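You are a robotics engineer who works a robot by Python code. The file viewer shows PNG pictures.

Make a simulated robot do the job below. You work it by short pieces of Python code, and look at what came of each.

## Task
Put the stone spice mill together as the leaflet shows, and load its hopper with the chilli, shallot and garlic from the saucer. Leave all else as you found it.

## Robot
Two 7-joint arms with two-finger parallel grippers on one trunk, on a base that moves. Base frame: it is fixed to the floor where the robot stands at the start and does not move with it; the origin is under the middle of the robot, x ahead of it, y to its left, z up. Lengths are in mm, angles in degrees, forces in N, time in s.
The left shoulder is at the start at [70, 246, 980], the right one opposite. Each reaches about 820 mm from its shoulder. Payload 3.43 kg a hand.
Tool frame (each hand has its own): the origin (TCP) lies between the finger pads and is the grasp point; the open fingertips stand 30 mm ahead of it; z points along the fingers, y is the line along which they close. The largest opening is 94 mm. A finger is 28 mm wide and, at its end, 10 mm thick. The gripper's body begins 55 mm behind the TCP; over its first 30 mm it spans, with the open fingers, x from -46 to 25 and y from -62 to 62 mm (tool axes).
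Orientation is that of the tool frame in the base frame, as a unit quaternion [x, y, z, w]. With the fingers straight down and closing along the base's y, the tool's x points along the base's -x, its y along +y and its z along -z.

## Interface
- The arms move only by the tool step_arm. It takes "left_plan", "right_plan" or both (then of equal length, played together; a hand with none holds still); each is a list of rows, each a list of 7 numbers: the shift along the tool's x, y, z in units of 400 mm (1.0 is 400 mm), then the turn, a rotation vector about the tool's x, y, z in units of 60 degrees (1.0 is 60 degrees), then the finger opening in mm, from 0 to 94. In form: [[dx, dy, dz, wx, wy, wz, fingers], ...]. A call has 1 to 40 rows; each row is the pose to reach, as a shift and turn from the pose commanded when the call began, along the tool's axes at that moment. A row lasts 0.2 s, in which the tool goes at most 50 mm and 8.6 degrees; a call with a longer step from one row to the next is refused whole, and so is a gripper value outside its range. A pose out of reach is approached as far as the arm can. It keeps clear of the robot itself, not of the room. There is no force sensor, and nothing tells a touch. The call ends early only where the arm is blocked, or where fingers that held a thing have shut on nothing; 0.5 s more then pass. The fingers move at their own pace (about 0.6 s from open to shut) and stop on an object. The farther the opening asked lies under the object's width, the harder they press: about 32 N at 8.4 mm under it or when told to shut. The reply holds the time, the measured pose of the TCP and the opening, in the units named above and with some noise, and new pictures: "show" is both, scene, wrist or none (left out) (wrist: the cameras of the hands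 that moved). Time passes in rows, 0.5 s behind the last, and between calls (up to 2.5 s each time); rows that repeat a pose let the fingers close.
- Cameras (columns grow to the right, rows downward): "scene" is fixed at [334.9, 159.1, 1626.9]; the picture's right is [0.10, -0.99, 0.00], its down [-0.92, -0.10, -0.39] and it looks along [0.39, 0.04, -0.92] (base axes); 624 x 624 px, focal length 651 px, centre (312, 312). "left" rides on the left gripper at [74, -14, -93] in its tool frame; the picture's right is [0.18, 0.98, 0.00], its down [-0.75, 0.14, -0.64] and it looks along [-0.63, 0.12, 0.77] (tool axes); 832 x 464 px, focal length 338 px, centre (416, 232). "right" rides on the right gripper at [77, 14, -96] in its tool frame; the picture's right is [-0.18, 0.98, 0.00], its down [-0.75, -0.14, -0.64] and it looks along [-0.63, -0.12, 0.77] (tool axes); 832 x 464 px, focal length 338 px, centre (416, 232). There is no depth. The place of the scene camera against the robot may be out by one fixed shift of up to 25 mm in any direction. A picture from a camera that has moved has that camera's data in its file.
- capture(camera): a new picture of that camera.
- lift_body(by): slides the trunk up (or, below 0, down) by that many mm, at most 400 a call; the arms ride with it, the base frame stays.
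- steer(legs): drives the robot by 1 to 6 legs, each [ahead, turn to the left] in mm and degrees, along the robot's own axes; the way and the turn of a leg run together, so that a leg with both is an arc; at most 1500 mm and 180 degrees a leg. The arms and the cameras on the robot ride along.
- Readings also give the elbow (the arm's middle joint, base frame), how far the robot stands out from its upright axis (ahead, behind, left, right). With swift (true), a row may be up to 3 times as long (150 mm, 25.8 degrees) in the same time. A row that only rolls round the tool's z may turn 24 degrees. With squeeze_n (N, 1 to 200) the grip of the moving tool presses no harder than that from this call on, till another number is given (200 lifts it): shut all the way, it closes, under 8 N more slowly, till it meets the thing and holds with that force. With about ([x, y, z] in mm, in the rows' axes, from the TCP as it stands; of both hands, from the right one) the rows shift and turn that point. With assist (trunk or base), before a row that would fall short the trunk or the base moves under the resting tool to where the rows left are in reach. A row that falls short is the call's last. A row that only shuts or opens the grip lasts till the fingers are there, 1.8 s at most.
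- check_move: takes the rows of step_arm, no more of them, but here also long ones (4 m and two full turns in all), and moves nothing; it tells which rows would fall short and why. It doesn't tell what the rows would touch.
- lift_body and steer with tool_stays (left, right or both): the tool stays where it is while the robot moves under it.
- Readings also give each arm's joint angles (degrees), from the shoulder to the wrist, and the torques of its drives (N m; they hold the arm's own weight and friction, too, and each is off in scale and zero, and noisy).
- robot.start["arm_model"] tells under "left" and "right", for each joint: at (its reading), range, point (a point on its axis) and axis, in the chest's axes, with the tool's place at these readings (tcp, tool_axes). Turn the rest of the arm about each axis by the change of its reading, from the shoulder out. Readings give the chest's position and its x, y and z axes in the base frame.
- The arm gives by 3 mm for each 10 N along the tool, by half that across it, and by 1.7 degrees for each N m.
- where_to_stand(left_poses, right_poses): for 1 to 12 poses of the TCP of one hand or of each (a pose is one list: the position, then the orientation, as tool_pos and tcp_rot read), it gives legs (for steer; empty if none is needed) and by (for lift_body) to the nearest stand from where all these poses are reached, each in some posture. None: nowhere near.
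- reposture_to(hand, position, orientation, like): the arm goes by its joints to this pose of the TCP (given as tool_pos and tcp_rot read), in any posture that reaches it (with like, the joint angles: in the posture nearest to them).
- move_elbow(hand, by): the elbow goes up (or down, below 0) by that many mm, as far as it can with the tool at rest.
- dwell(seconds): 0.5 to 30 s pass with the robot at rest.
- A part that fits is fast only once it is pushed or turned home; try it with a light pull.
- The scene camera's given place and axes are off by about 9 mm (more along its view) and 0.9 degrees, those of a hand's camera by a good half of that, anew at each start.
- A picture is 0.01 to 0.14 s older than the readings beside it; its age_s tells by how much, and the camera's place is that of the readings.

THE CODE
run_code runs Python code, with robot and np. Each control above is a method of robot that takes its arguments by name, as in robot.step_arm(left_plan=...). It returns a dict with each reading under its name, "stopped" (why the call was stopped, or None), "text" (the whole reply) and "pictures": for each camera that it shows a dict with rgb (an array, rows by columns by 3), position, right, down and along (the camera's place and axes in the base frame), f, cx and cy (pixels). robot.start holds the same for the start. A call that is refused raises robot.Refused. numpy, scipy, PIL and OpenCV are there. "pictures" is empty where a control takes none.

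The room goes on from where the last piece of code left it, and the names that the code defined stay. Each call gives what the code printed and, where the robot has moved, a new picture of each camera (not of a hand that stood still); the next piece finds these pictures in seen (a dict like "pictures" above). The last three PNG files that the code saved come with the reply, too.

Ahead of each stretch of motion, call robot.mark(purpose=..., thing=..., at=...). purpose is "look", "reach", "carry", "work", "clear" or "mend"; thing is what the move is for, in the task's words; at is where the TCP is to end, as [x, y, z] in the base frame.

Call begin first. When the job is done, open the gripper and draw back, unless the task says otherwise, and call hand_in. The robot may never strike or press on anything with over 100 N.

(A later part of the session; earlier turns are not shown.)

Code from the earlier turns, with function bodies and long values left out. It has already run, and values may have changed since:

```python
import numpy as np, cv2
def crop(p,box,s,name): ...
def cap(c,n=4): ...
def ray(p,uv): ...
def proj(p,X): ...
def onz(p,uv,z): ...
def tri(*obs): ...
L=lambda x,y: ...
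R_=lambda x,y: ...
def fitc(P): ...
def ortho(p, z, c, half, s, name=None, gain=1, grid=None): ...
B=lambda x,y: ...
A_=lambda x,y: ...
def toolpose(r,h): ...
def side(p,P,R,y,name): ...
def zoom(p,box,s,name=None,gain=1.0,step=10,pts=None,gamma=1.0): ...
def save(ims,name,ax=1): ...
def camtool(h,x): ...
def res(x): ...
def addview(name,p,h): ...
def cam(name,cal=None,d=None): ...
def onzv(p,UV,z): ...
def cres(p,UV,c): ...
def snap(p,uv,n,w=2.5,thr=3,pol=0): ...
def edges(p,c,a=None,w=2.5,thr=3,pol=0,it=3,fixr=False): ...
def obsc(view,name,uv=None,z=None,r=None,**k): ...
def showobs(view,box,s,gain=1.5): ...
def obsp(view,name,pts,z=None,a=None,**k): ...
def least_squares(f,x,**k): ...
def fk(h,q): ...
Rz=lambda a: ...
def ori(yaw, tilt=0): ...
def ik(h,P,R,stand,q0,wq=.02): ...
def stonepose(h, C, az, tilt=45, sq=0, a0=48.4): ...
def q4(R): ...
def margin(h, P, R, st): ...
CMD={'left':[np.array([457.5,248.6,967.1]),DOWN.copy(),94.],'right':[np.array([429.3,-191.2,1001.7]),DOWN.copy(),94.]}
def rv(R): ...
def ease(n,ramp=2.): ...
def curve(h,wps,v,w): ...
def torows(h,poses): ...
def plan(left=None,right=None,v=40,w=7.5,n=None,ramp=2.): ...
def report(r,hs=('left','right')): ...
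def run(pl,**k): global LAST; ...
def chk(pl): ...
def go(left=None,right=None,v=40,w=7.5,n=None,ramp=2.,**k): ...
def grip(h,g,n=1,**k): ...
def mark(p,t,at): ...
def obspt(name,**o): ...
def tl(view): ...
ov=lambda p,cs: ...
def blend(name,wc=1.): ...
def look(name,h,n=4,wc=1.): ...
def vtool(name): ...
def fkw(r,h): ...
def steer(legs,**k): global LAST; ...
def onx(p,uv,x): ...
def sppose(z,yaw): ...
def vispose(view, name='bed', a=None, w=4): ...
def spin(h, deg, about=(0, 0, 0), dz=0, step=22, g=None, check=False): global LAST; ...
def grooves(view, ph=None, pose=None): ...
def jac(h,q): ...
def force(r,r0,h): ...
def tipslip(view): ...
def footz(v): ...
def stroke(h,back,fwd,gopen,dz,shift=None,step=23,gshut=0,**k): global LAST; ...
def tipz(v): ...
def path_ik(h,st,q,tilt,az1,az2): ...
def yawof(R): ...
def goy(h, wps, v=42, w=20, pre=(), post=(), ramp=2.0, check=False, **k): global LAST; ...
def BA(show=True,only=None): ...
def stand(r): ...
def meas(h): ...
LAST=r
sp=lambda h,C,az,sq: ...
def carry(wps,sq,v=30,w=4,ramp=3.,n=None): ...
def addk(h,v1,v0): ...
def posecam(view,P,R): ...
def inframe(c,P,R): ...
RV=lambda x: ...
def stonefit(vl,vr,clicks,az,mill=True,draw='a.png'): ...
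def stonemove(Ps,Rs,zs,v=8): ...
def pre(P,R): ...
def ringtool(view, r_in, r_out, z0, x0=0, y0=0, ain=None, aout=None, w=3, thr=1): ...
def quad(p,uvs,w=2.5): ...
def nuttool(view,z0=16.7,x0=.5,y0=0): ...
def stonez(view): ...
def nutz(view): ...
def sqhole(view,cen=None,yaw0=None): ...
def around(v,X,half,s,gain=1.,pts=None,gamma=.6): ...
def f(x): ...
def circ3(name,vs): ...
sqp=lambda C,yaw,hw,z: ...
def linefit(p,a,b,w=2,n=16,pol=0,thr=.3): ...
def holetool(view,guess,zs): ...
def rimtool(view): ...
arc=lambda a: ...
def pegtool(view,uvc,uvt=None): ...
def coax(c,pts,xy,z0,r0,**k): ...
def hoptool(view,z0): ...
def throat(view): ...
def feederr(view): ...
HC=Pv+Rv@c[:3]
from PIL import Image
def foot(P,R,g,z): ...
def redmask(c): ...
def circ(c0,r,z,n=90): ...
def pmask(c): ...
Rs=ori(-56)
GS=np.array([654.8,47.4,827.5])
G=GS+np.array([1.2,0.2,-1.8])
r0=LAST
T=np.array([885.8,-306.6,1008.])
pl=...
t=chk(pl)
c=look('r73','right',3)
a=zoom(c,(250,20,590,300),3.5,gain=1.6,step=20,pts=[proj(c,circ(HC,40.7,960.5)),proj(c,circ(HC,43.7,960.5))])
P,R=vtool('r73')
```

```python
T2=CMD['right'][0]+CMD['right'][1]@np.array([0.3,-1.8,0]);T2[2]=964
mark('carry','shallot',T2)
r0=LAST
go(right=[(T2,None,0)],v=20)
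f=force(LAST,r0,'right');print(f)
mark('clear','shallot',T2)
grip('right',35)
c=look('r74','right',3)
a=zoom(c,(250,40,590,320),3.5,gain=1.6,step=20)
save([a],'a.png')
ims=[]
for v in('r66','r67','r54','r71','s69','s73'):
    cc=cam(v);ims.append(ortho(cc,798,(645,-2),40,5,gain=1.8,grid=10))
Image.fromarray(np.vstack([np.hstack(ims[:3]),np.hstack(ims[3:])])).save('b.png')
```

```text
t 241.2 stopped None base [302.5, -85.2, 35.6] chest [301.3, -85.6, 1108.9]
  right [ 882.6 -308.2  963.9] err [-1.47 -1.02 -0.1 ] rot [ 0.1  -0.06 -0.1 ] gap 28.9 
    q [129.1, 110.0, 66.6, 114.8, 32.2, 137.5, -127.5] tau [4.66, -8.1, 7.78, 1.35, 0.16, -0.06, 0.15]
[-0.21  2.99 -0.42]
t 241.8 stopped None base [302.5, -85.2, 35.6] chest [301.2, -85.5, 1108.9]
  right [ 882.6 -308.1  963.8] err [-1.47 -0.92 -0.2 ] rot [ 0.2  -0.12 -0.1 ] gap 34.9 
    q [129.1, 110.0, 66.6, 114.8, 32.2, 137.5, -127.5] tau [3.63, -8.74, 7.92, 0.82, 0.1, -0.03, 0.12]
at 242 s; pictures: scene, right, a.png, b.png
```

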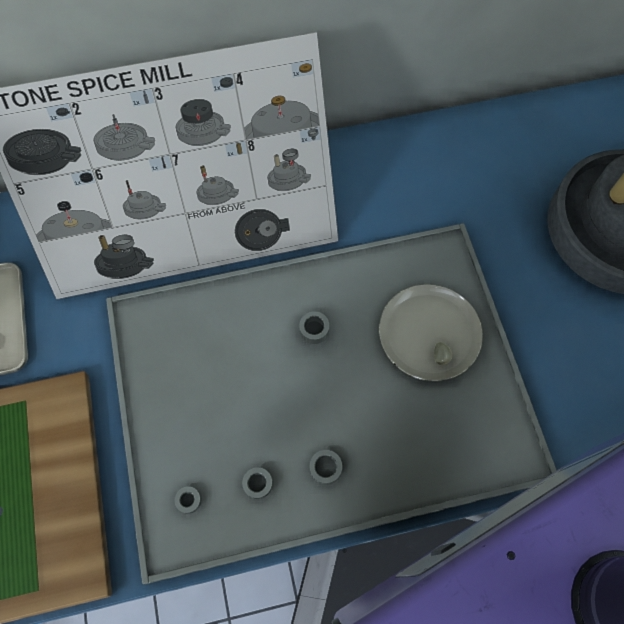

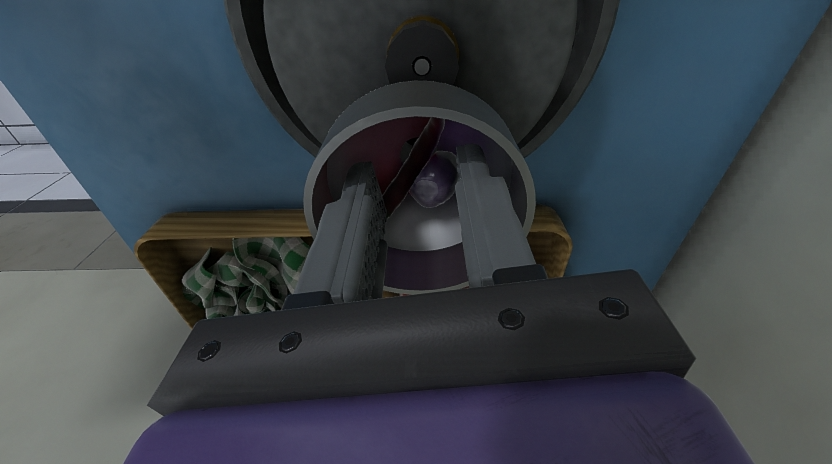

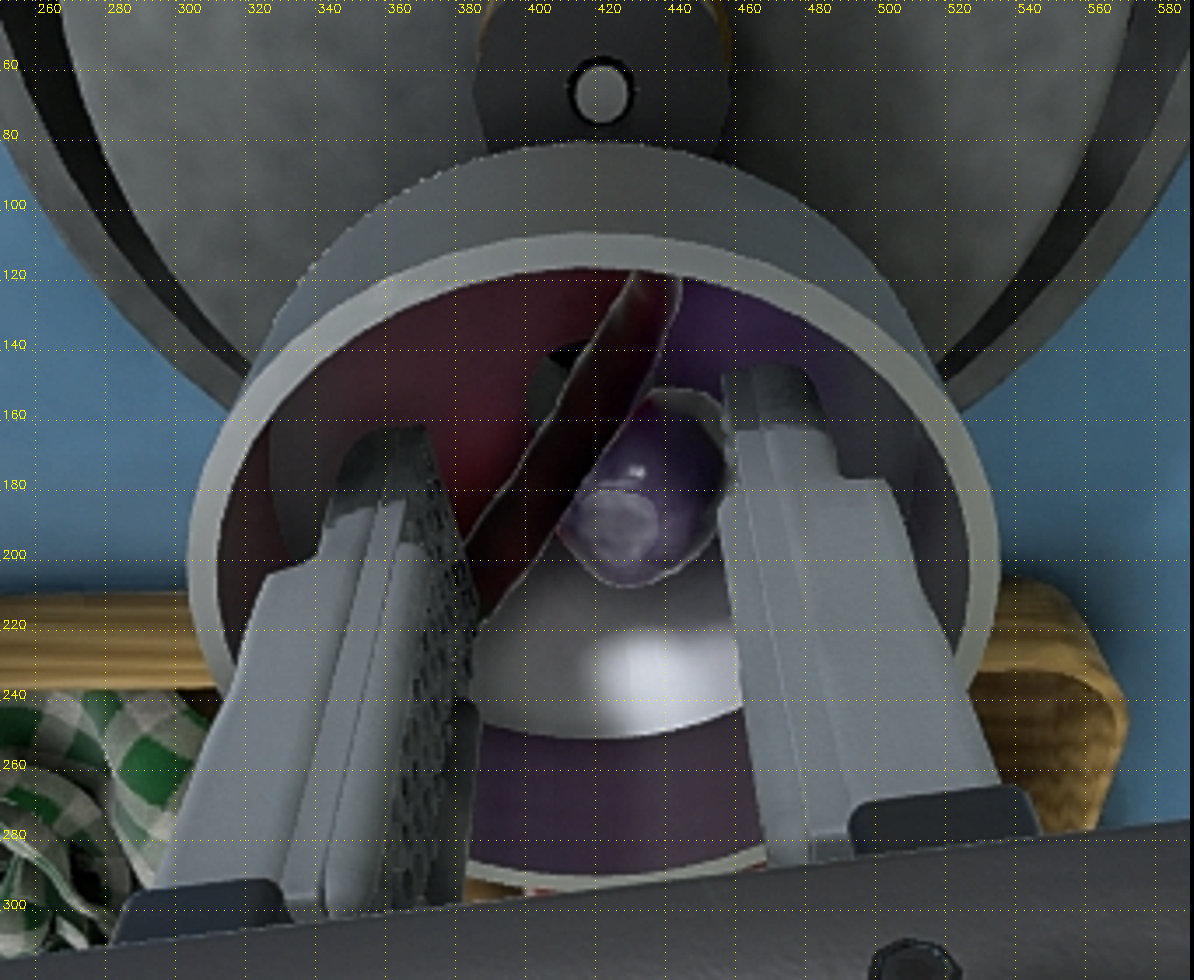

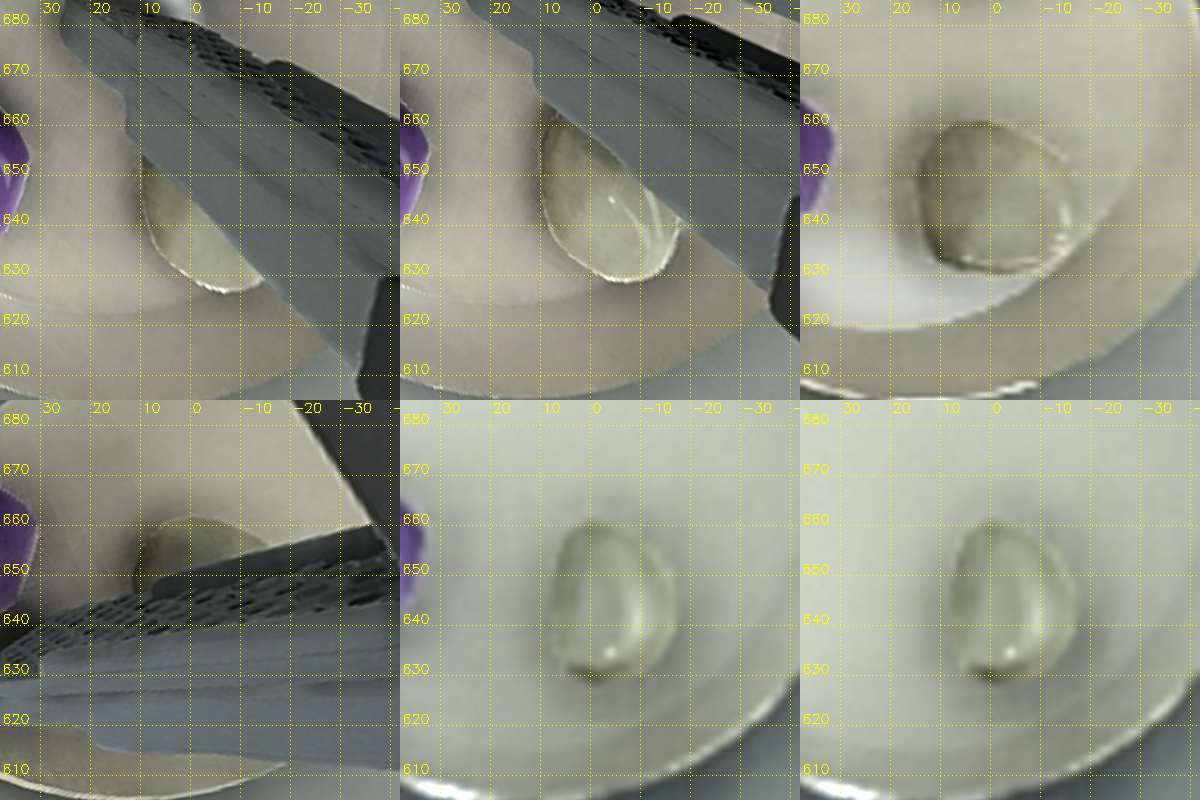

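```python
P0=CMD['right'][0].copy()
Rg=ori(-173);GG=np.array([646.2,-2.4,827.0])
pl=plan(right=[(np.array([P0[0],P0[1],1003.]),None,35),(np.array([835,-270,1030.]),ori(-76),35),(np.array([765,-130,990.]),ori(-125),36),(np.array([GG[0]+4,GG[1]-4,885.]),ori(-170),38),(np.array([GG[0],GG[1],850.]),Rg,38),(GG,Rg,38)],v=36,w=7.5,ramp=3)
for p in pl['right']:print(np.round(p[0],1),round(np.degrees(np.arctan2(p[1][1,1],p[1][0,1]))-90),round(p[2],1))
t=chk(pl);assert 'every row' in t['text']
mark('reach','garlic',GG)
run(pl)
c=look('r75','right',3)
P,R=vtool('r75');print(P)
a=zoom(c,(270,80,570,320),3.8,gain=1.8,step=20)
save([a],'a.png')
```

```text
[ 884.1 -307.2  970.1] -62 35.0
[ 884.1 -307.2  987.9] -62 35.0
[ 876.8 -302.5 1013.7] -64 35.0
[ 850.7 -284.1 1026.5] -71 35.0
[ 830.7 -264.4 1029.9] -78 35.0
[ 817.6 -244.1 1028. ] -85 35.1
[ 807.2 -223.3 1023.9] -93 35.2
[ 798.5 -202.3 1018.1] -100 35.3
[ 790.3 -181.2 1010.9] -107 35.5
[ 781.4 -160.2 1002.8] -114 35.7
[ 770.8 -139.4  994.1] -122 35.9
[ 757.1 -118.9  985. ] -129 36.1
[739.8 -97.7 974.7] -136 36.4
[720.4 -76.4 962.7] -143 36.8
[700.  -55.2 948.6] -151 37.2
[679.4 -34.7 931.3] -158 37.6
[660.5 -16.4 908.7] -165 37.9
[648.9  -5.1 878.2] -171 38.0
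[646.2  -2.4 849.7] -173 38.0
[646.2  -2.4 832.6] -173 38.0
[646.2  -2.4 827. ] -173 38.0
21 rows: every row is in reach
t 246.5 stopped None base [302.5, -85.2, 35.6] chest [302.0, -85.9, 1110.7]
  right [644.2  -3.7 827.1] err [-2.  -1.3  0.1] rot [-0.11 -0.01 -0.35] gap 37.8 
    q [104.1, 46.3, 57.5, 135.0, 58.4, 79.9, 93.9] tau [9.92, -1.07, 6.42, 1.16, -0.02, -0.08, 0.12]
[645.25  -2.53 826.9 ]
at 246 s; pictures: scene, right, a.png
```

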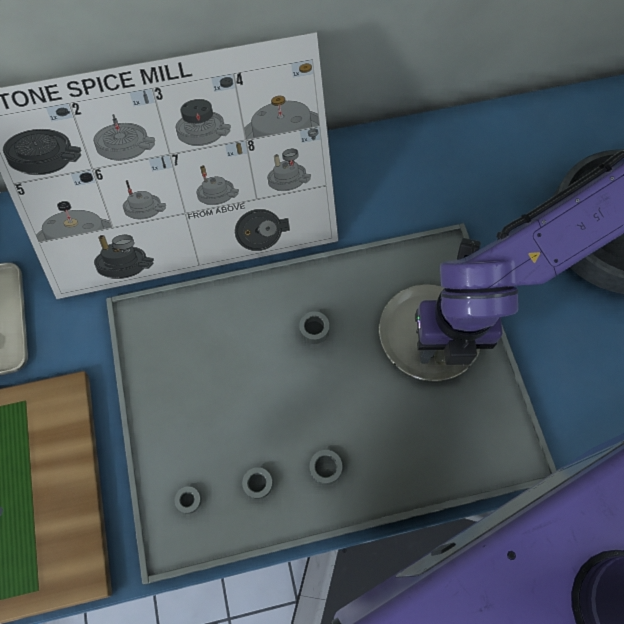

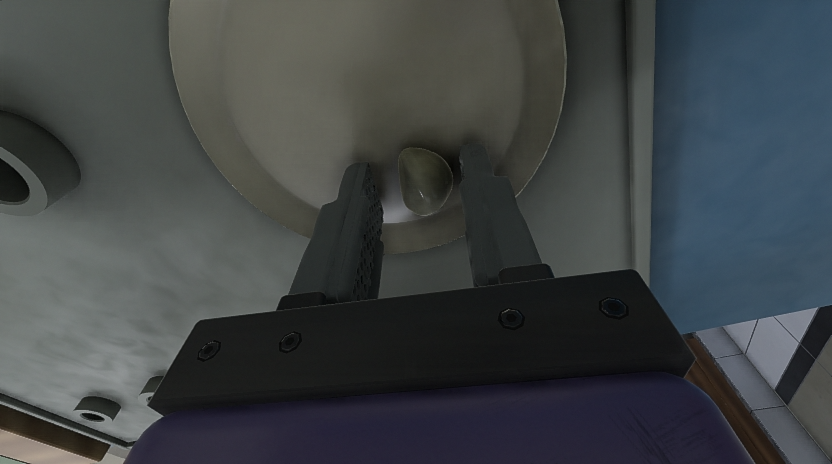

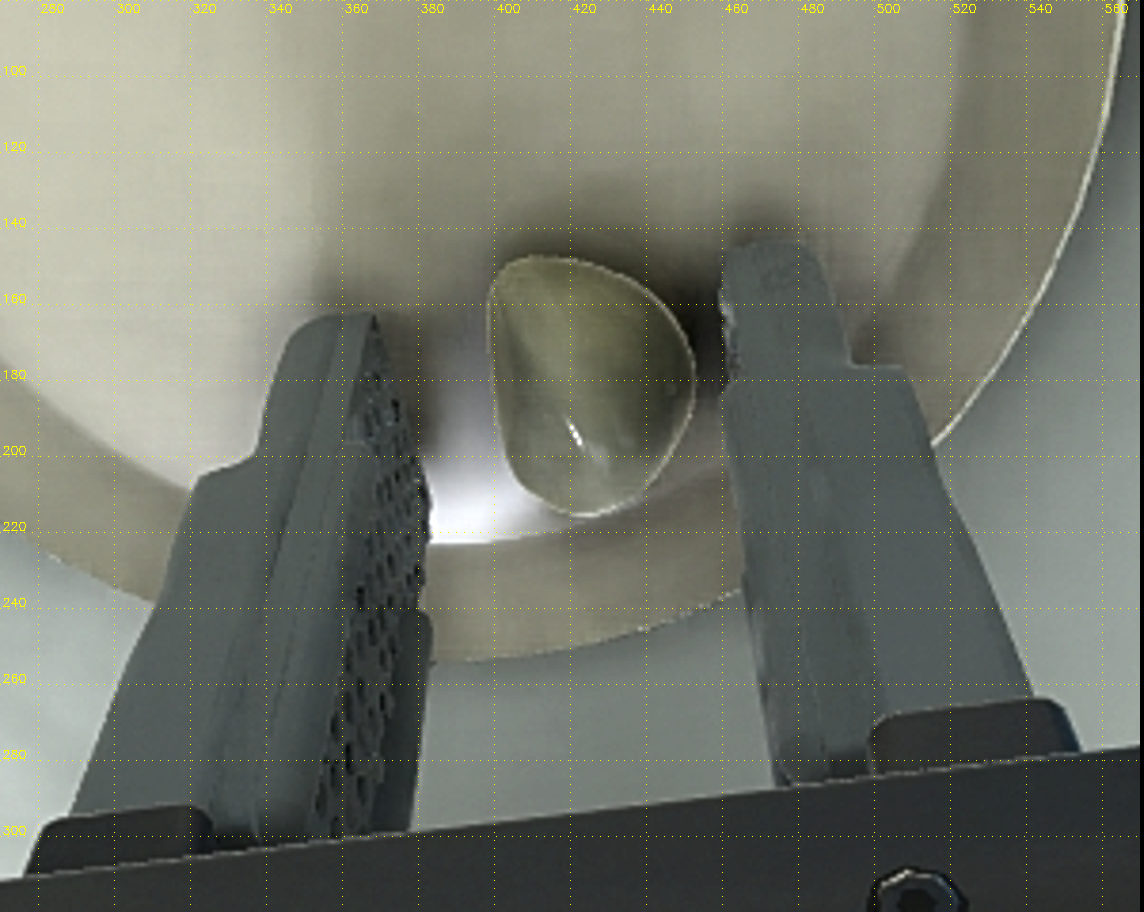

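```python
G=GG+np.array([0.5,-0.6,-3.4])
mark('reach','garlic',G)
r0=LAST
run({'right':[(G,Rg,31),(G,Rg,0)]},squeeze_n=10)
print(force(LAST,r0,'right'))
c=look('r76','right',3)
a=zoom(c,(270,80,570,320),3.8,gain=1.8,step=20)
save([a],'a.png')
```

```text
t 248.1 stopped None base [302.5, -85.2, 35.6] chest [302.0, -85.8, 1110.7]
  right [645.8  -2.5 823.1] err [-0.9  0.5 -0.5] rot [-0.22 -0.13 -0.12] gap 23.3 
    q [103.8, 46.3, 57.2, 134.7, 58.0, 79.6, 93.9] tau [10.1, -1.07, 6.43, 0.43, 0.09, 0.02, 0.11]
[ 1.15  0.49 -0.72]
at 248 s; pictures: scene, right, a.png
```

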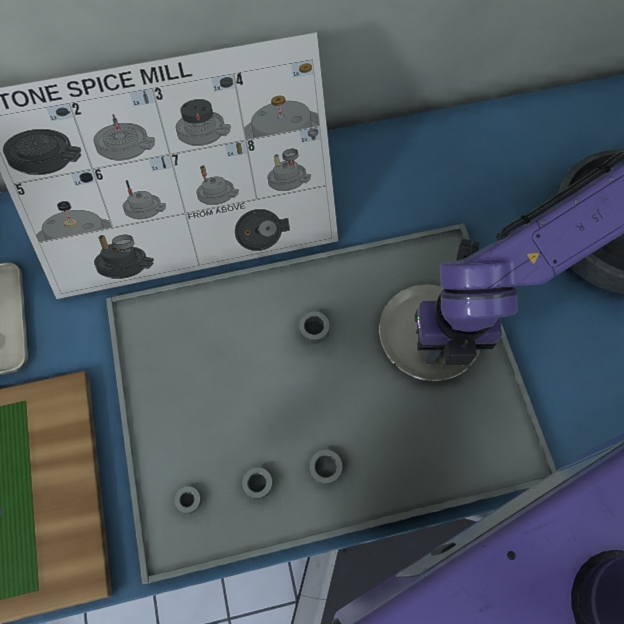

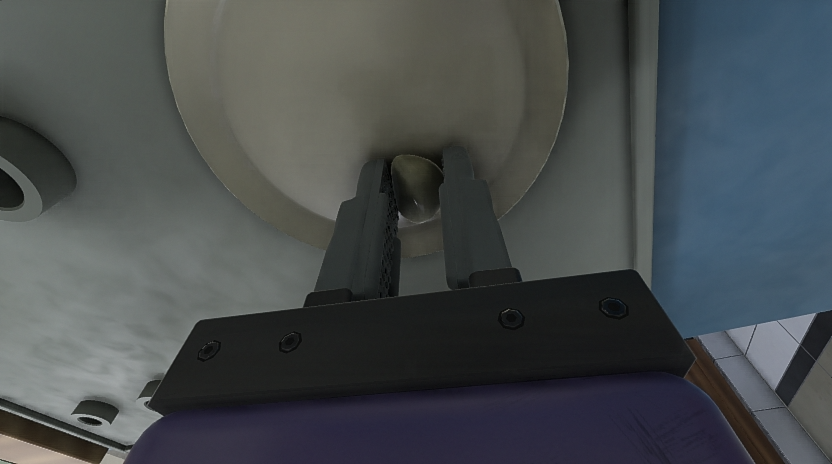

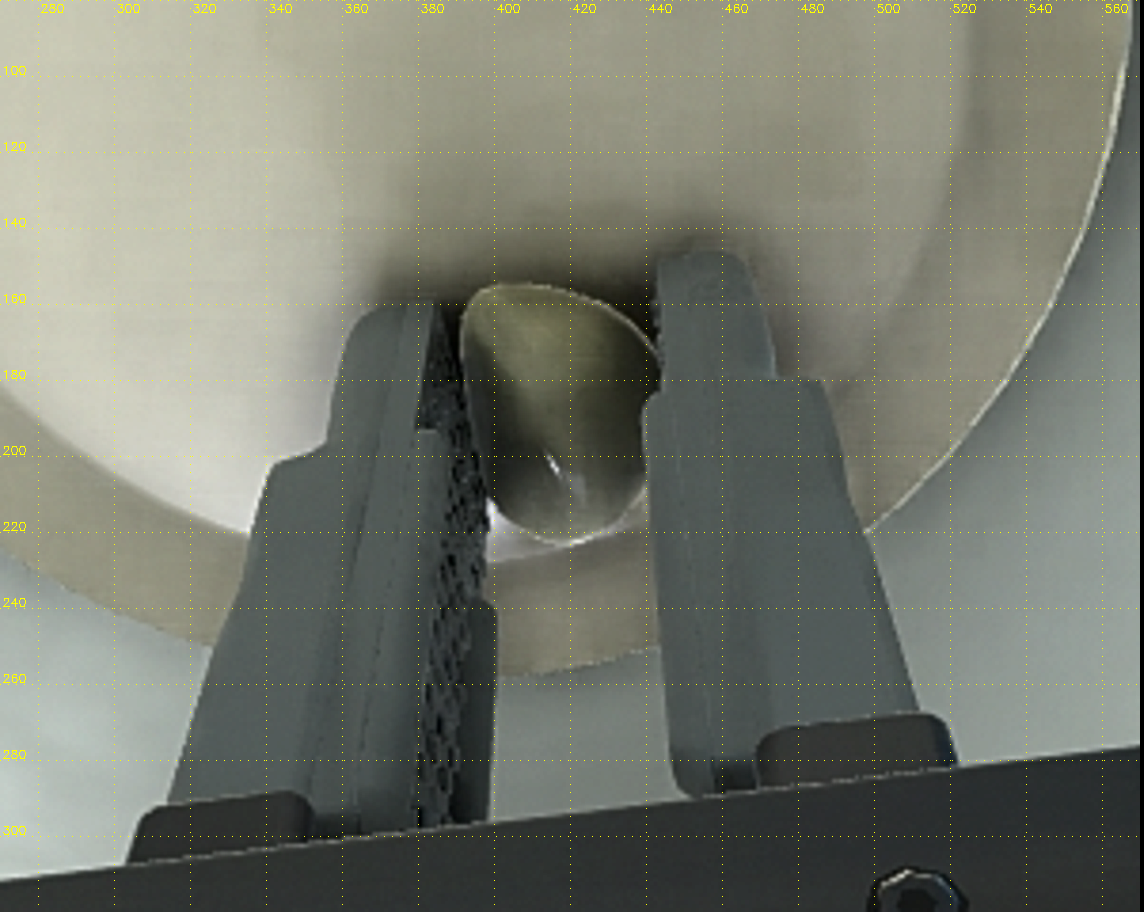

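```python
T=np.array([878.0,-306.6,1008.])
pl=plan(right=[(np.array([646.7,-3,868.]),None,0),(np.array([765,-125,990.]),ori(-178),0),(np.array([830,-265,1028.]),ori(-182),0),(T,ori(-183),0)],v=40)
t=chk(pl);assert 'every row' in t['text']
mark('carry','garlic',[T[0],T[1],967])
run(pl)
c=look('r77','right',3)
a=zoom(c,(250,0,590,280),3.5,gain=1.6,step=20,pts=[proj(c,circ(HC,40.7,960.5)),proj(c,circ(HC,43.7,960.5))])
save([a],'a.png')
P,R=vtool('r77');print(R.T@(np.array([HC[0],HC[1],960.5])-P))
```

```text
15 rows: every row is in reach
t 251.6 stopped None base [302.5, -85.2, 35.6] chest [302.0, -86.0, 1110.7]
  right [ 877.6 -307.  1007.4] err [-0.4 -0.4 -0.6] rot [ 0.46  0.1  -0.09] gap 23.2 
    q [128.3, 107.5, 73.6, 114.3, 28.1, 148.4, -13.5] tau [3.85, -8.78, 7.69, 0.4, 0.01, -0.08, 0.14]
[ 6.21  2.07 47.05]
at 252 s; pictures: scene, right, a.png
```

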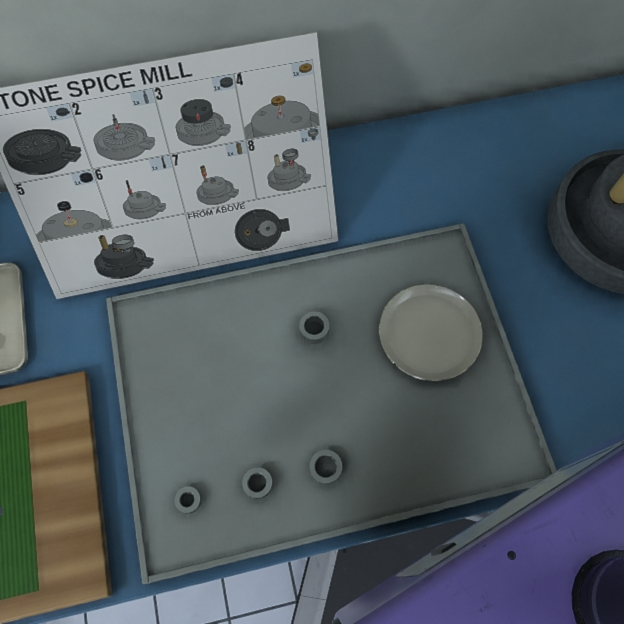

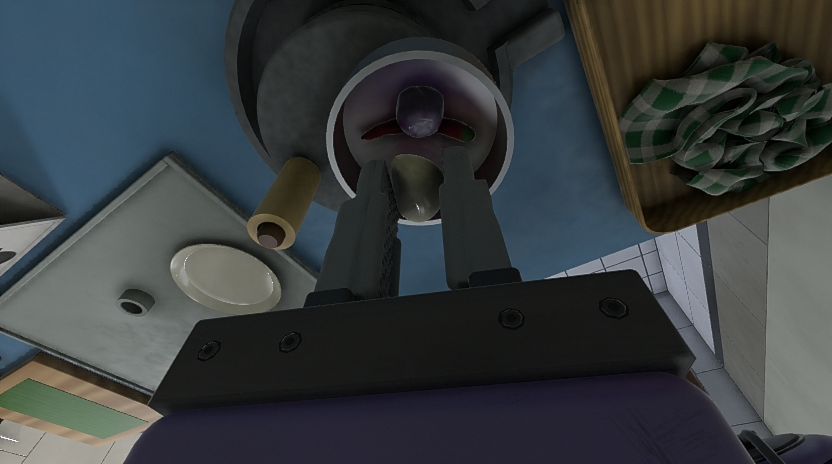

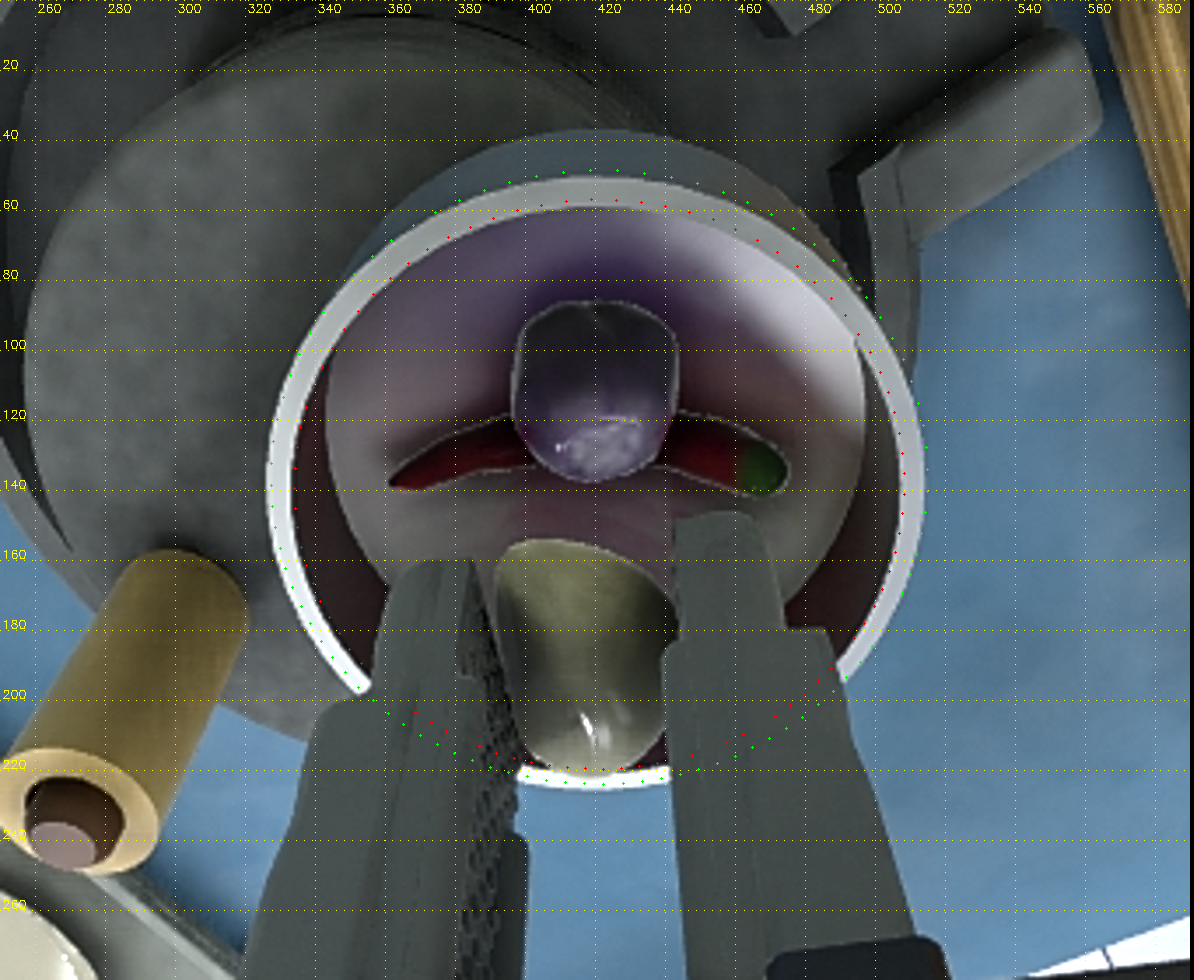

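```python
print(tri((cam('r74'),(425,189)),(cam('r77'),(421,128))))
print(tri((cam('r74'),(435,179)),(cam('r77'),(420,111))))
print(tri((cam('r73'),(438,83)),(cam('r77'),(362,138))))
print(tri((cam('r70'),(428,229)),(cam('r77'),(470,137))))
```

```text
(array([ 885.8 , -308.83,  937.05]), [array([-0.94,  0.5 ]), array([-0.72, -0.56])])
(array([ 890.79, -309.19,  925.63]), [array([-1.47,  0.78]), array([-1.18, -0.89])])
(array([ 885.55, -275.83,  932.34]), [array([-0.08,  0.05]), array([-0.08, -0.04])])
(array([ 870.5 , -333.82,  929.43]), [array([ 0.59, -0.56]), array([0.3 , 0.69])])
at 252 s; pictures: none, as the robot has not moved
```

```python
T2=CMD['right'][0]+CMD['right'][1]@np.array([-3.3,1.2,0]);T2[2]=970.5
mark('carry','garlic',T2)
r0=LAST
go(right=[(T2,None,0)],v=20)
f=force(LAST,r0,'right');print(f)
mark('clear','garlic',T2)
grip('right',29.5)
c=look('r78','right',3)
a=zoom(c,(250,40,590,320),3.5,gain=2,step=20)
save([a],'a.png')
```

```text
t 252.8 stopped None base [302.5, -85.2, 35.6] chest [302.1, -86.0, 1110.7]
  right [ 874.7 -307.7  969.2] err [ 0.06 -0.07 -1.3 ] rot [ 0.34 -0.01 -0.09] gap 23.3 
    q [130.6, 111.3, 66.7, 116.6, 29.4, 141.1, -8.7] tau [4.53, -8.18, 7.66, 1.2, 0.05, -0.12, 0.11]
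[-2.23 -0.25  1.4 ]
t 253.3 stopped None base [302.5, -85.2, 35.6] chest [302.1, -86.0, 1110.7]
  right [ 874.7 -307.7  969. ] err [ 0.06 -0.07 -1.5 ] rot [ 0.34 -0.01 -0.09] gap 29.3 
    q [130.7, 111.4, 66.7, 116.6, 29.4, 141.1, -8.7] tau [4.09, -8.44, 7.74, 1.16, 0.1, -0.01, 0.06]
at 253 s; pictures: scene, right, a.png
```

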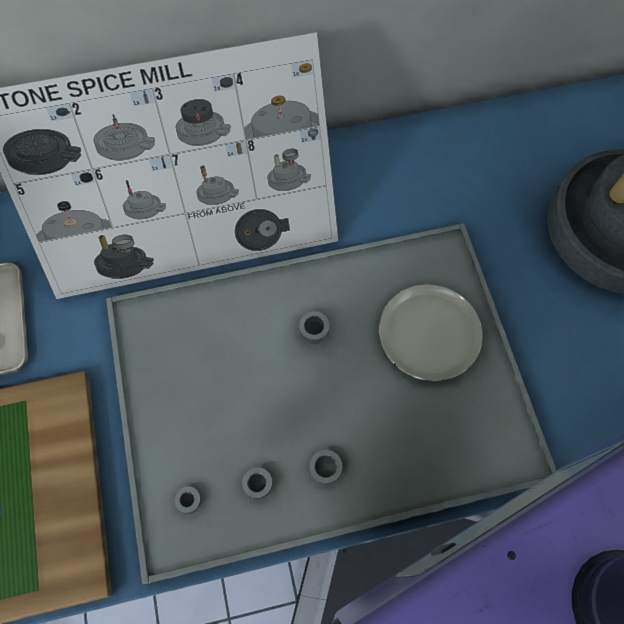

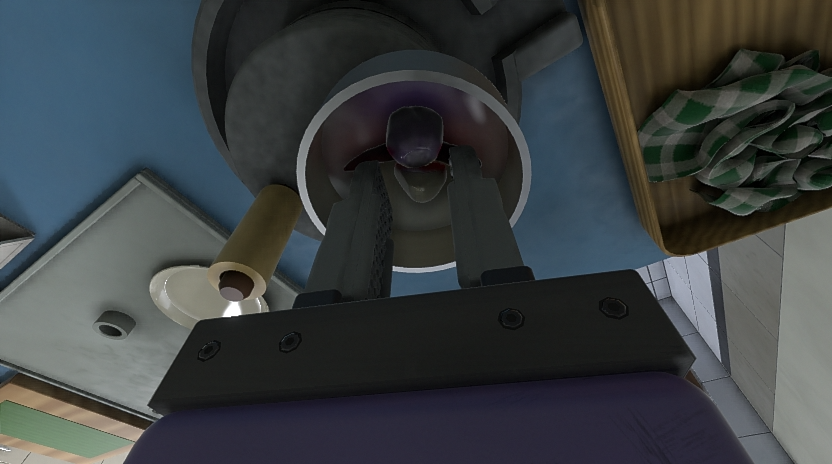

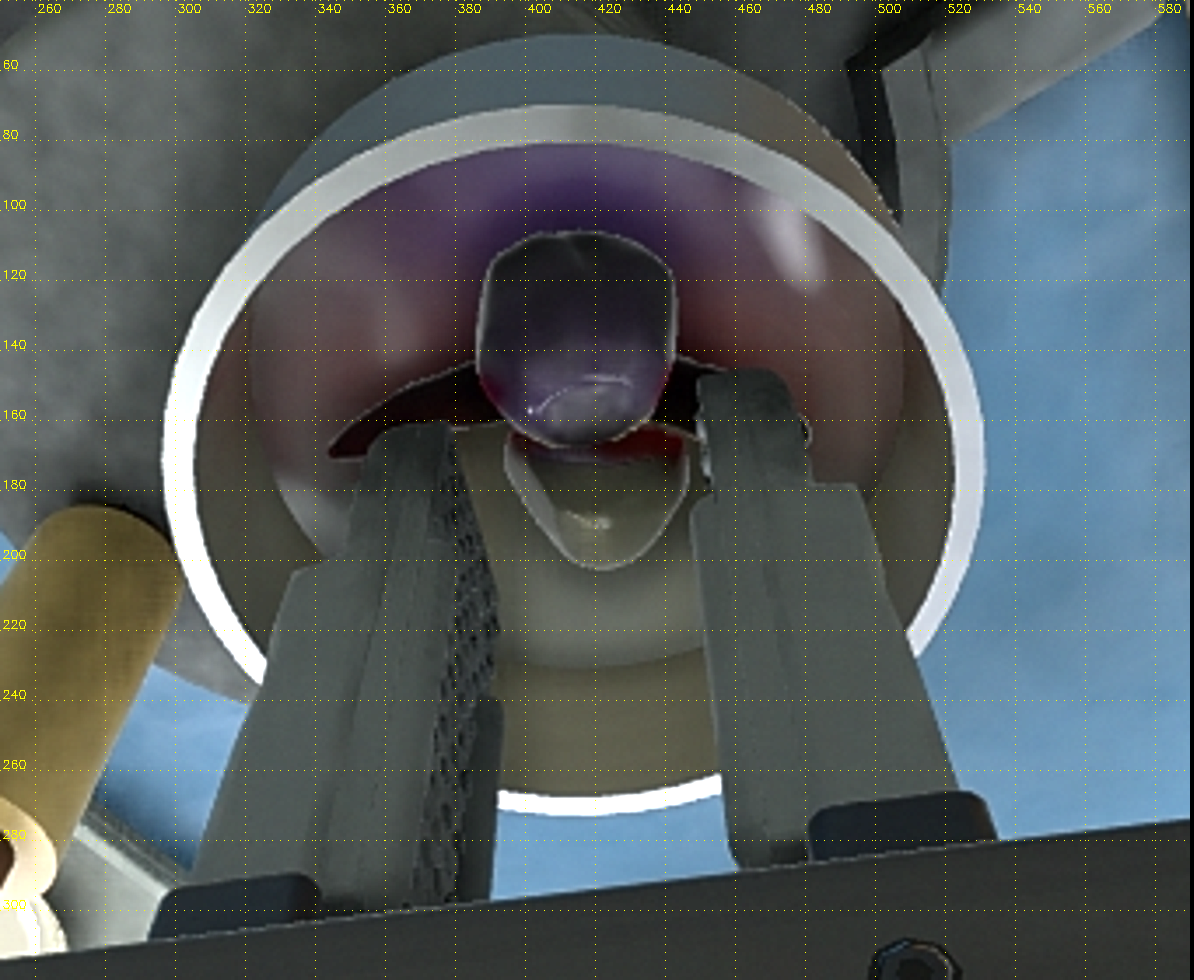

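```python
P0=CMD['right'][0].copy()
ok=None
for E in ([870,-290,1110.],[870,-290,1095.],[870,-290,1080.]):
    E=np.array(E)
    pl=plan(right=[(np.array([P0[0],P0[1],1015.]),None,29.5),(E,None,94)],v=32)
    t=chk(pl)
    if 'every row' in t['text']: ok=E;break
print(ok)
if ok is not None:
    mark('clear','hopper',ok)
    run(pl)
    c=look('r79','right',4);look('s79','scene',3)
    Image.fromarray(np.clip(c['rgb']*1.5,0,255).astype(np.uint8)).resize((1664,928),Image.LANCZOS).save('a.png')
    u=proj(c,np.array([875,-280,930.]))
    zoom(c,(u[0]-130,0,u[0]+130,190),5,name='b.png',gain=2,step=0,pts=[proj(c,circ(HC,43.7,960.5)),proj(c,circ((857,-217),13,972.5,20))])
```

```text
7 rows: every row is in reach
[ 870. -290. 1110.]
t 255.4 stopped None base [302.5, -85.2, 35.6] chest [301.6, -85.2, 1111.0]
  right [ 868.2 -290.5 1109.5] err [-1.8 -0.5 -0.5] rot [ 0.33 -0.35 -0.32] gap 94.0 
    q [77.6, 99.6, 133.0, 108.7, 29.3, 163.2, -21.4] tau [4.39, 2.11, 7.63, -1.13, -0.01, 0.06, 0.04]
at 255 s; pictures: scene, right, a.png, b.png
```

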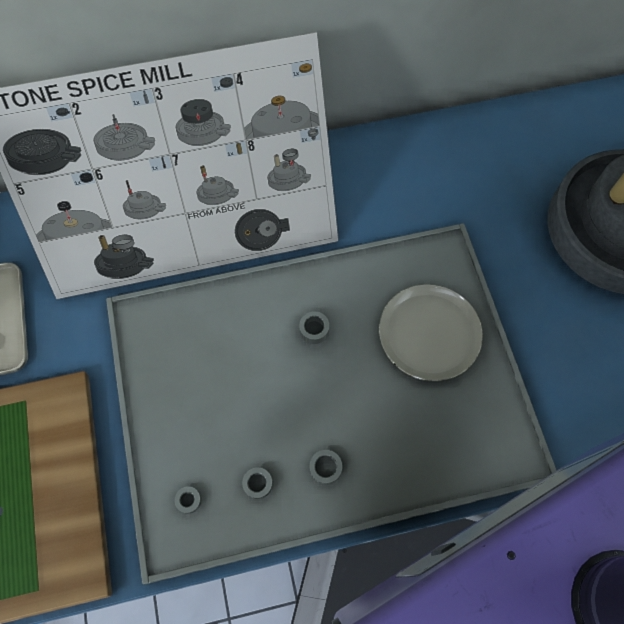

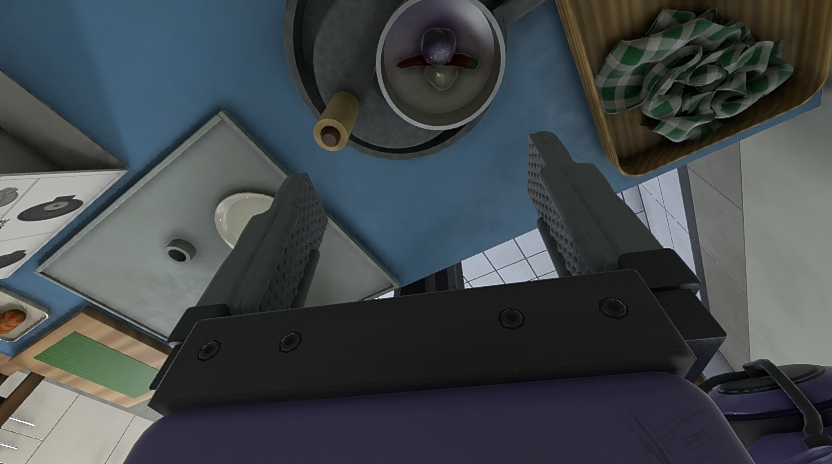

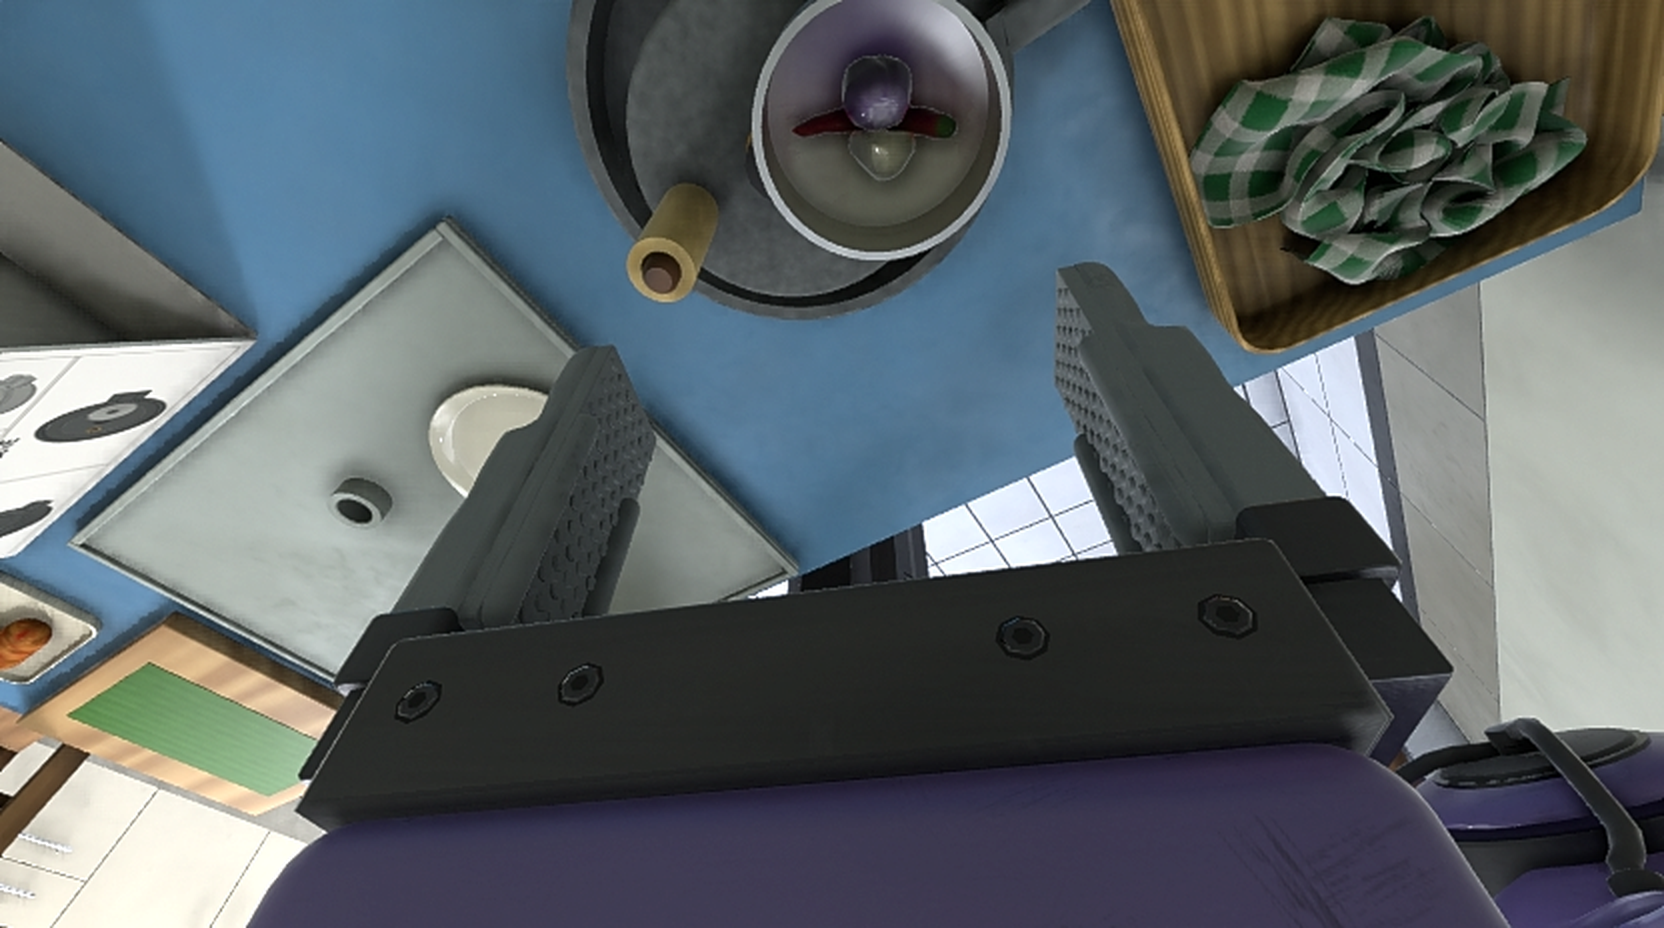

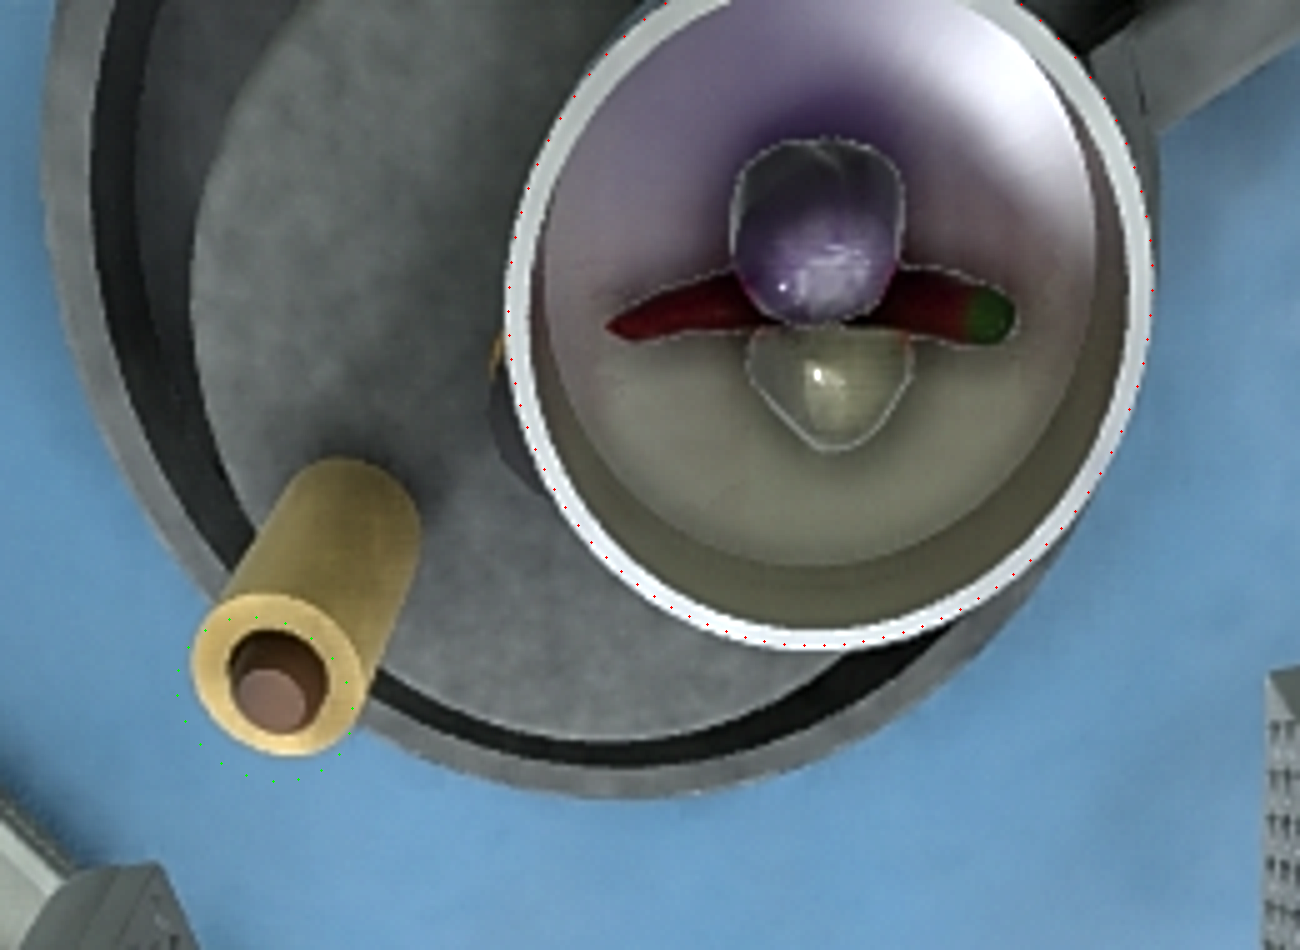

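```python
s0=robot.start['pictures']['scene']
s0={k:(np.array(v) if k in('position','right','down','along') else v) for k,v in s0.items()}
a=ortho(s0,787,(700,150),480,0.8,gain=1.3,grid=100)
b=ortho(cam('s79'),787,(700,150),480,0.8,gain=1.3,grid=100)
Image.fromarray(np.hstack([a,b])).save('a.png')
```

```text
at 255 s; pictures: a.png
```

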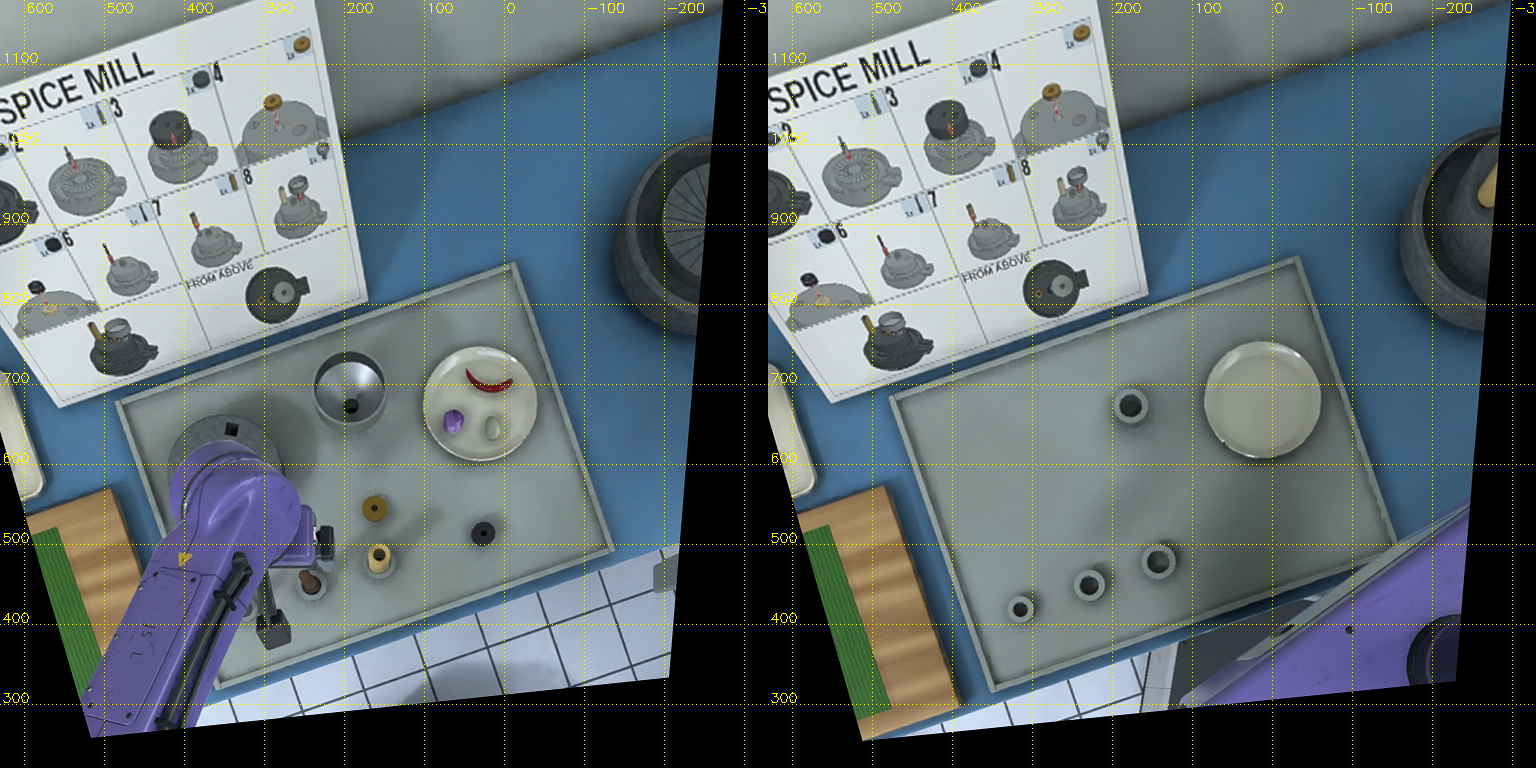

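Request:
hand_in()

```text
Handed in.
```

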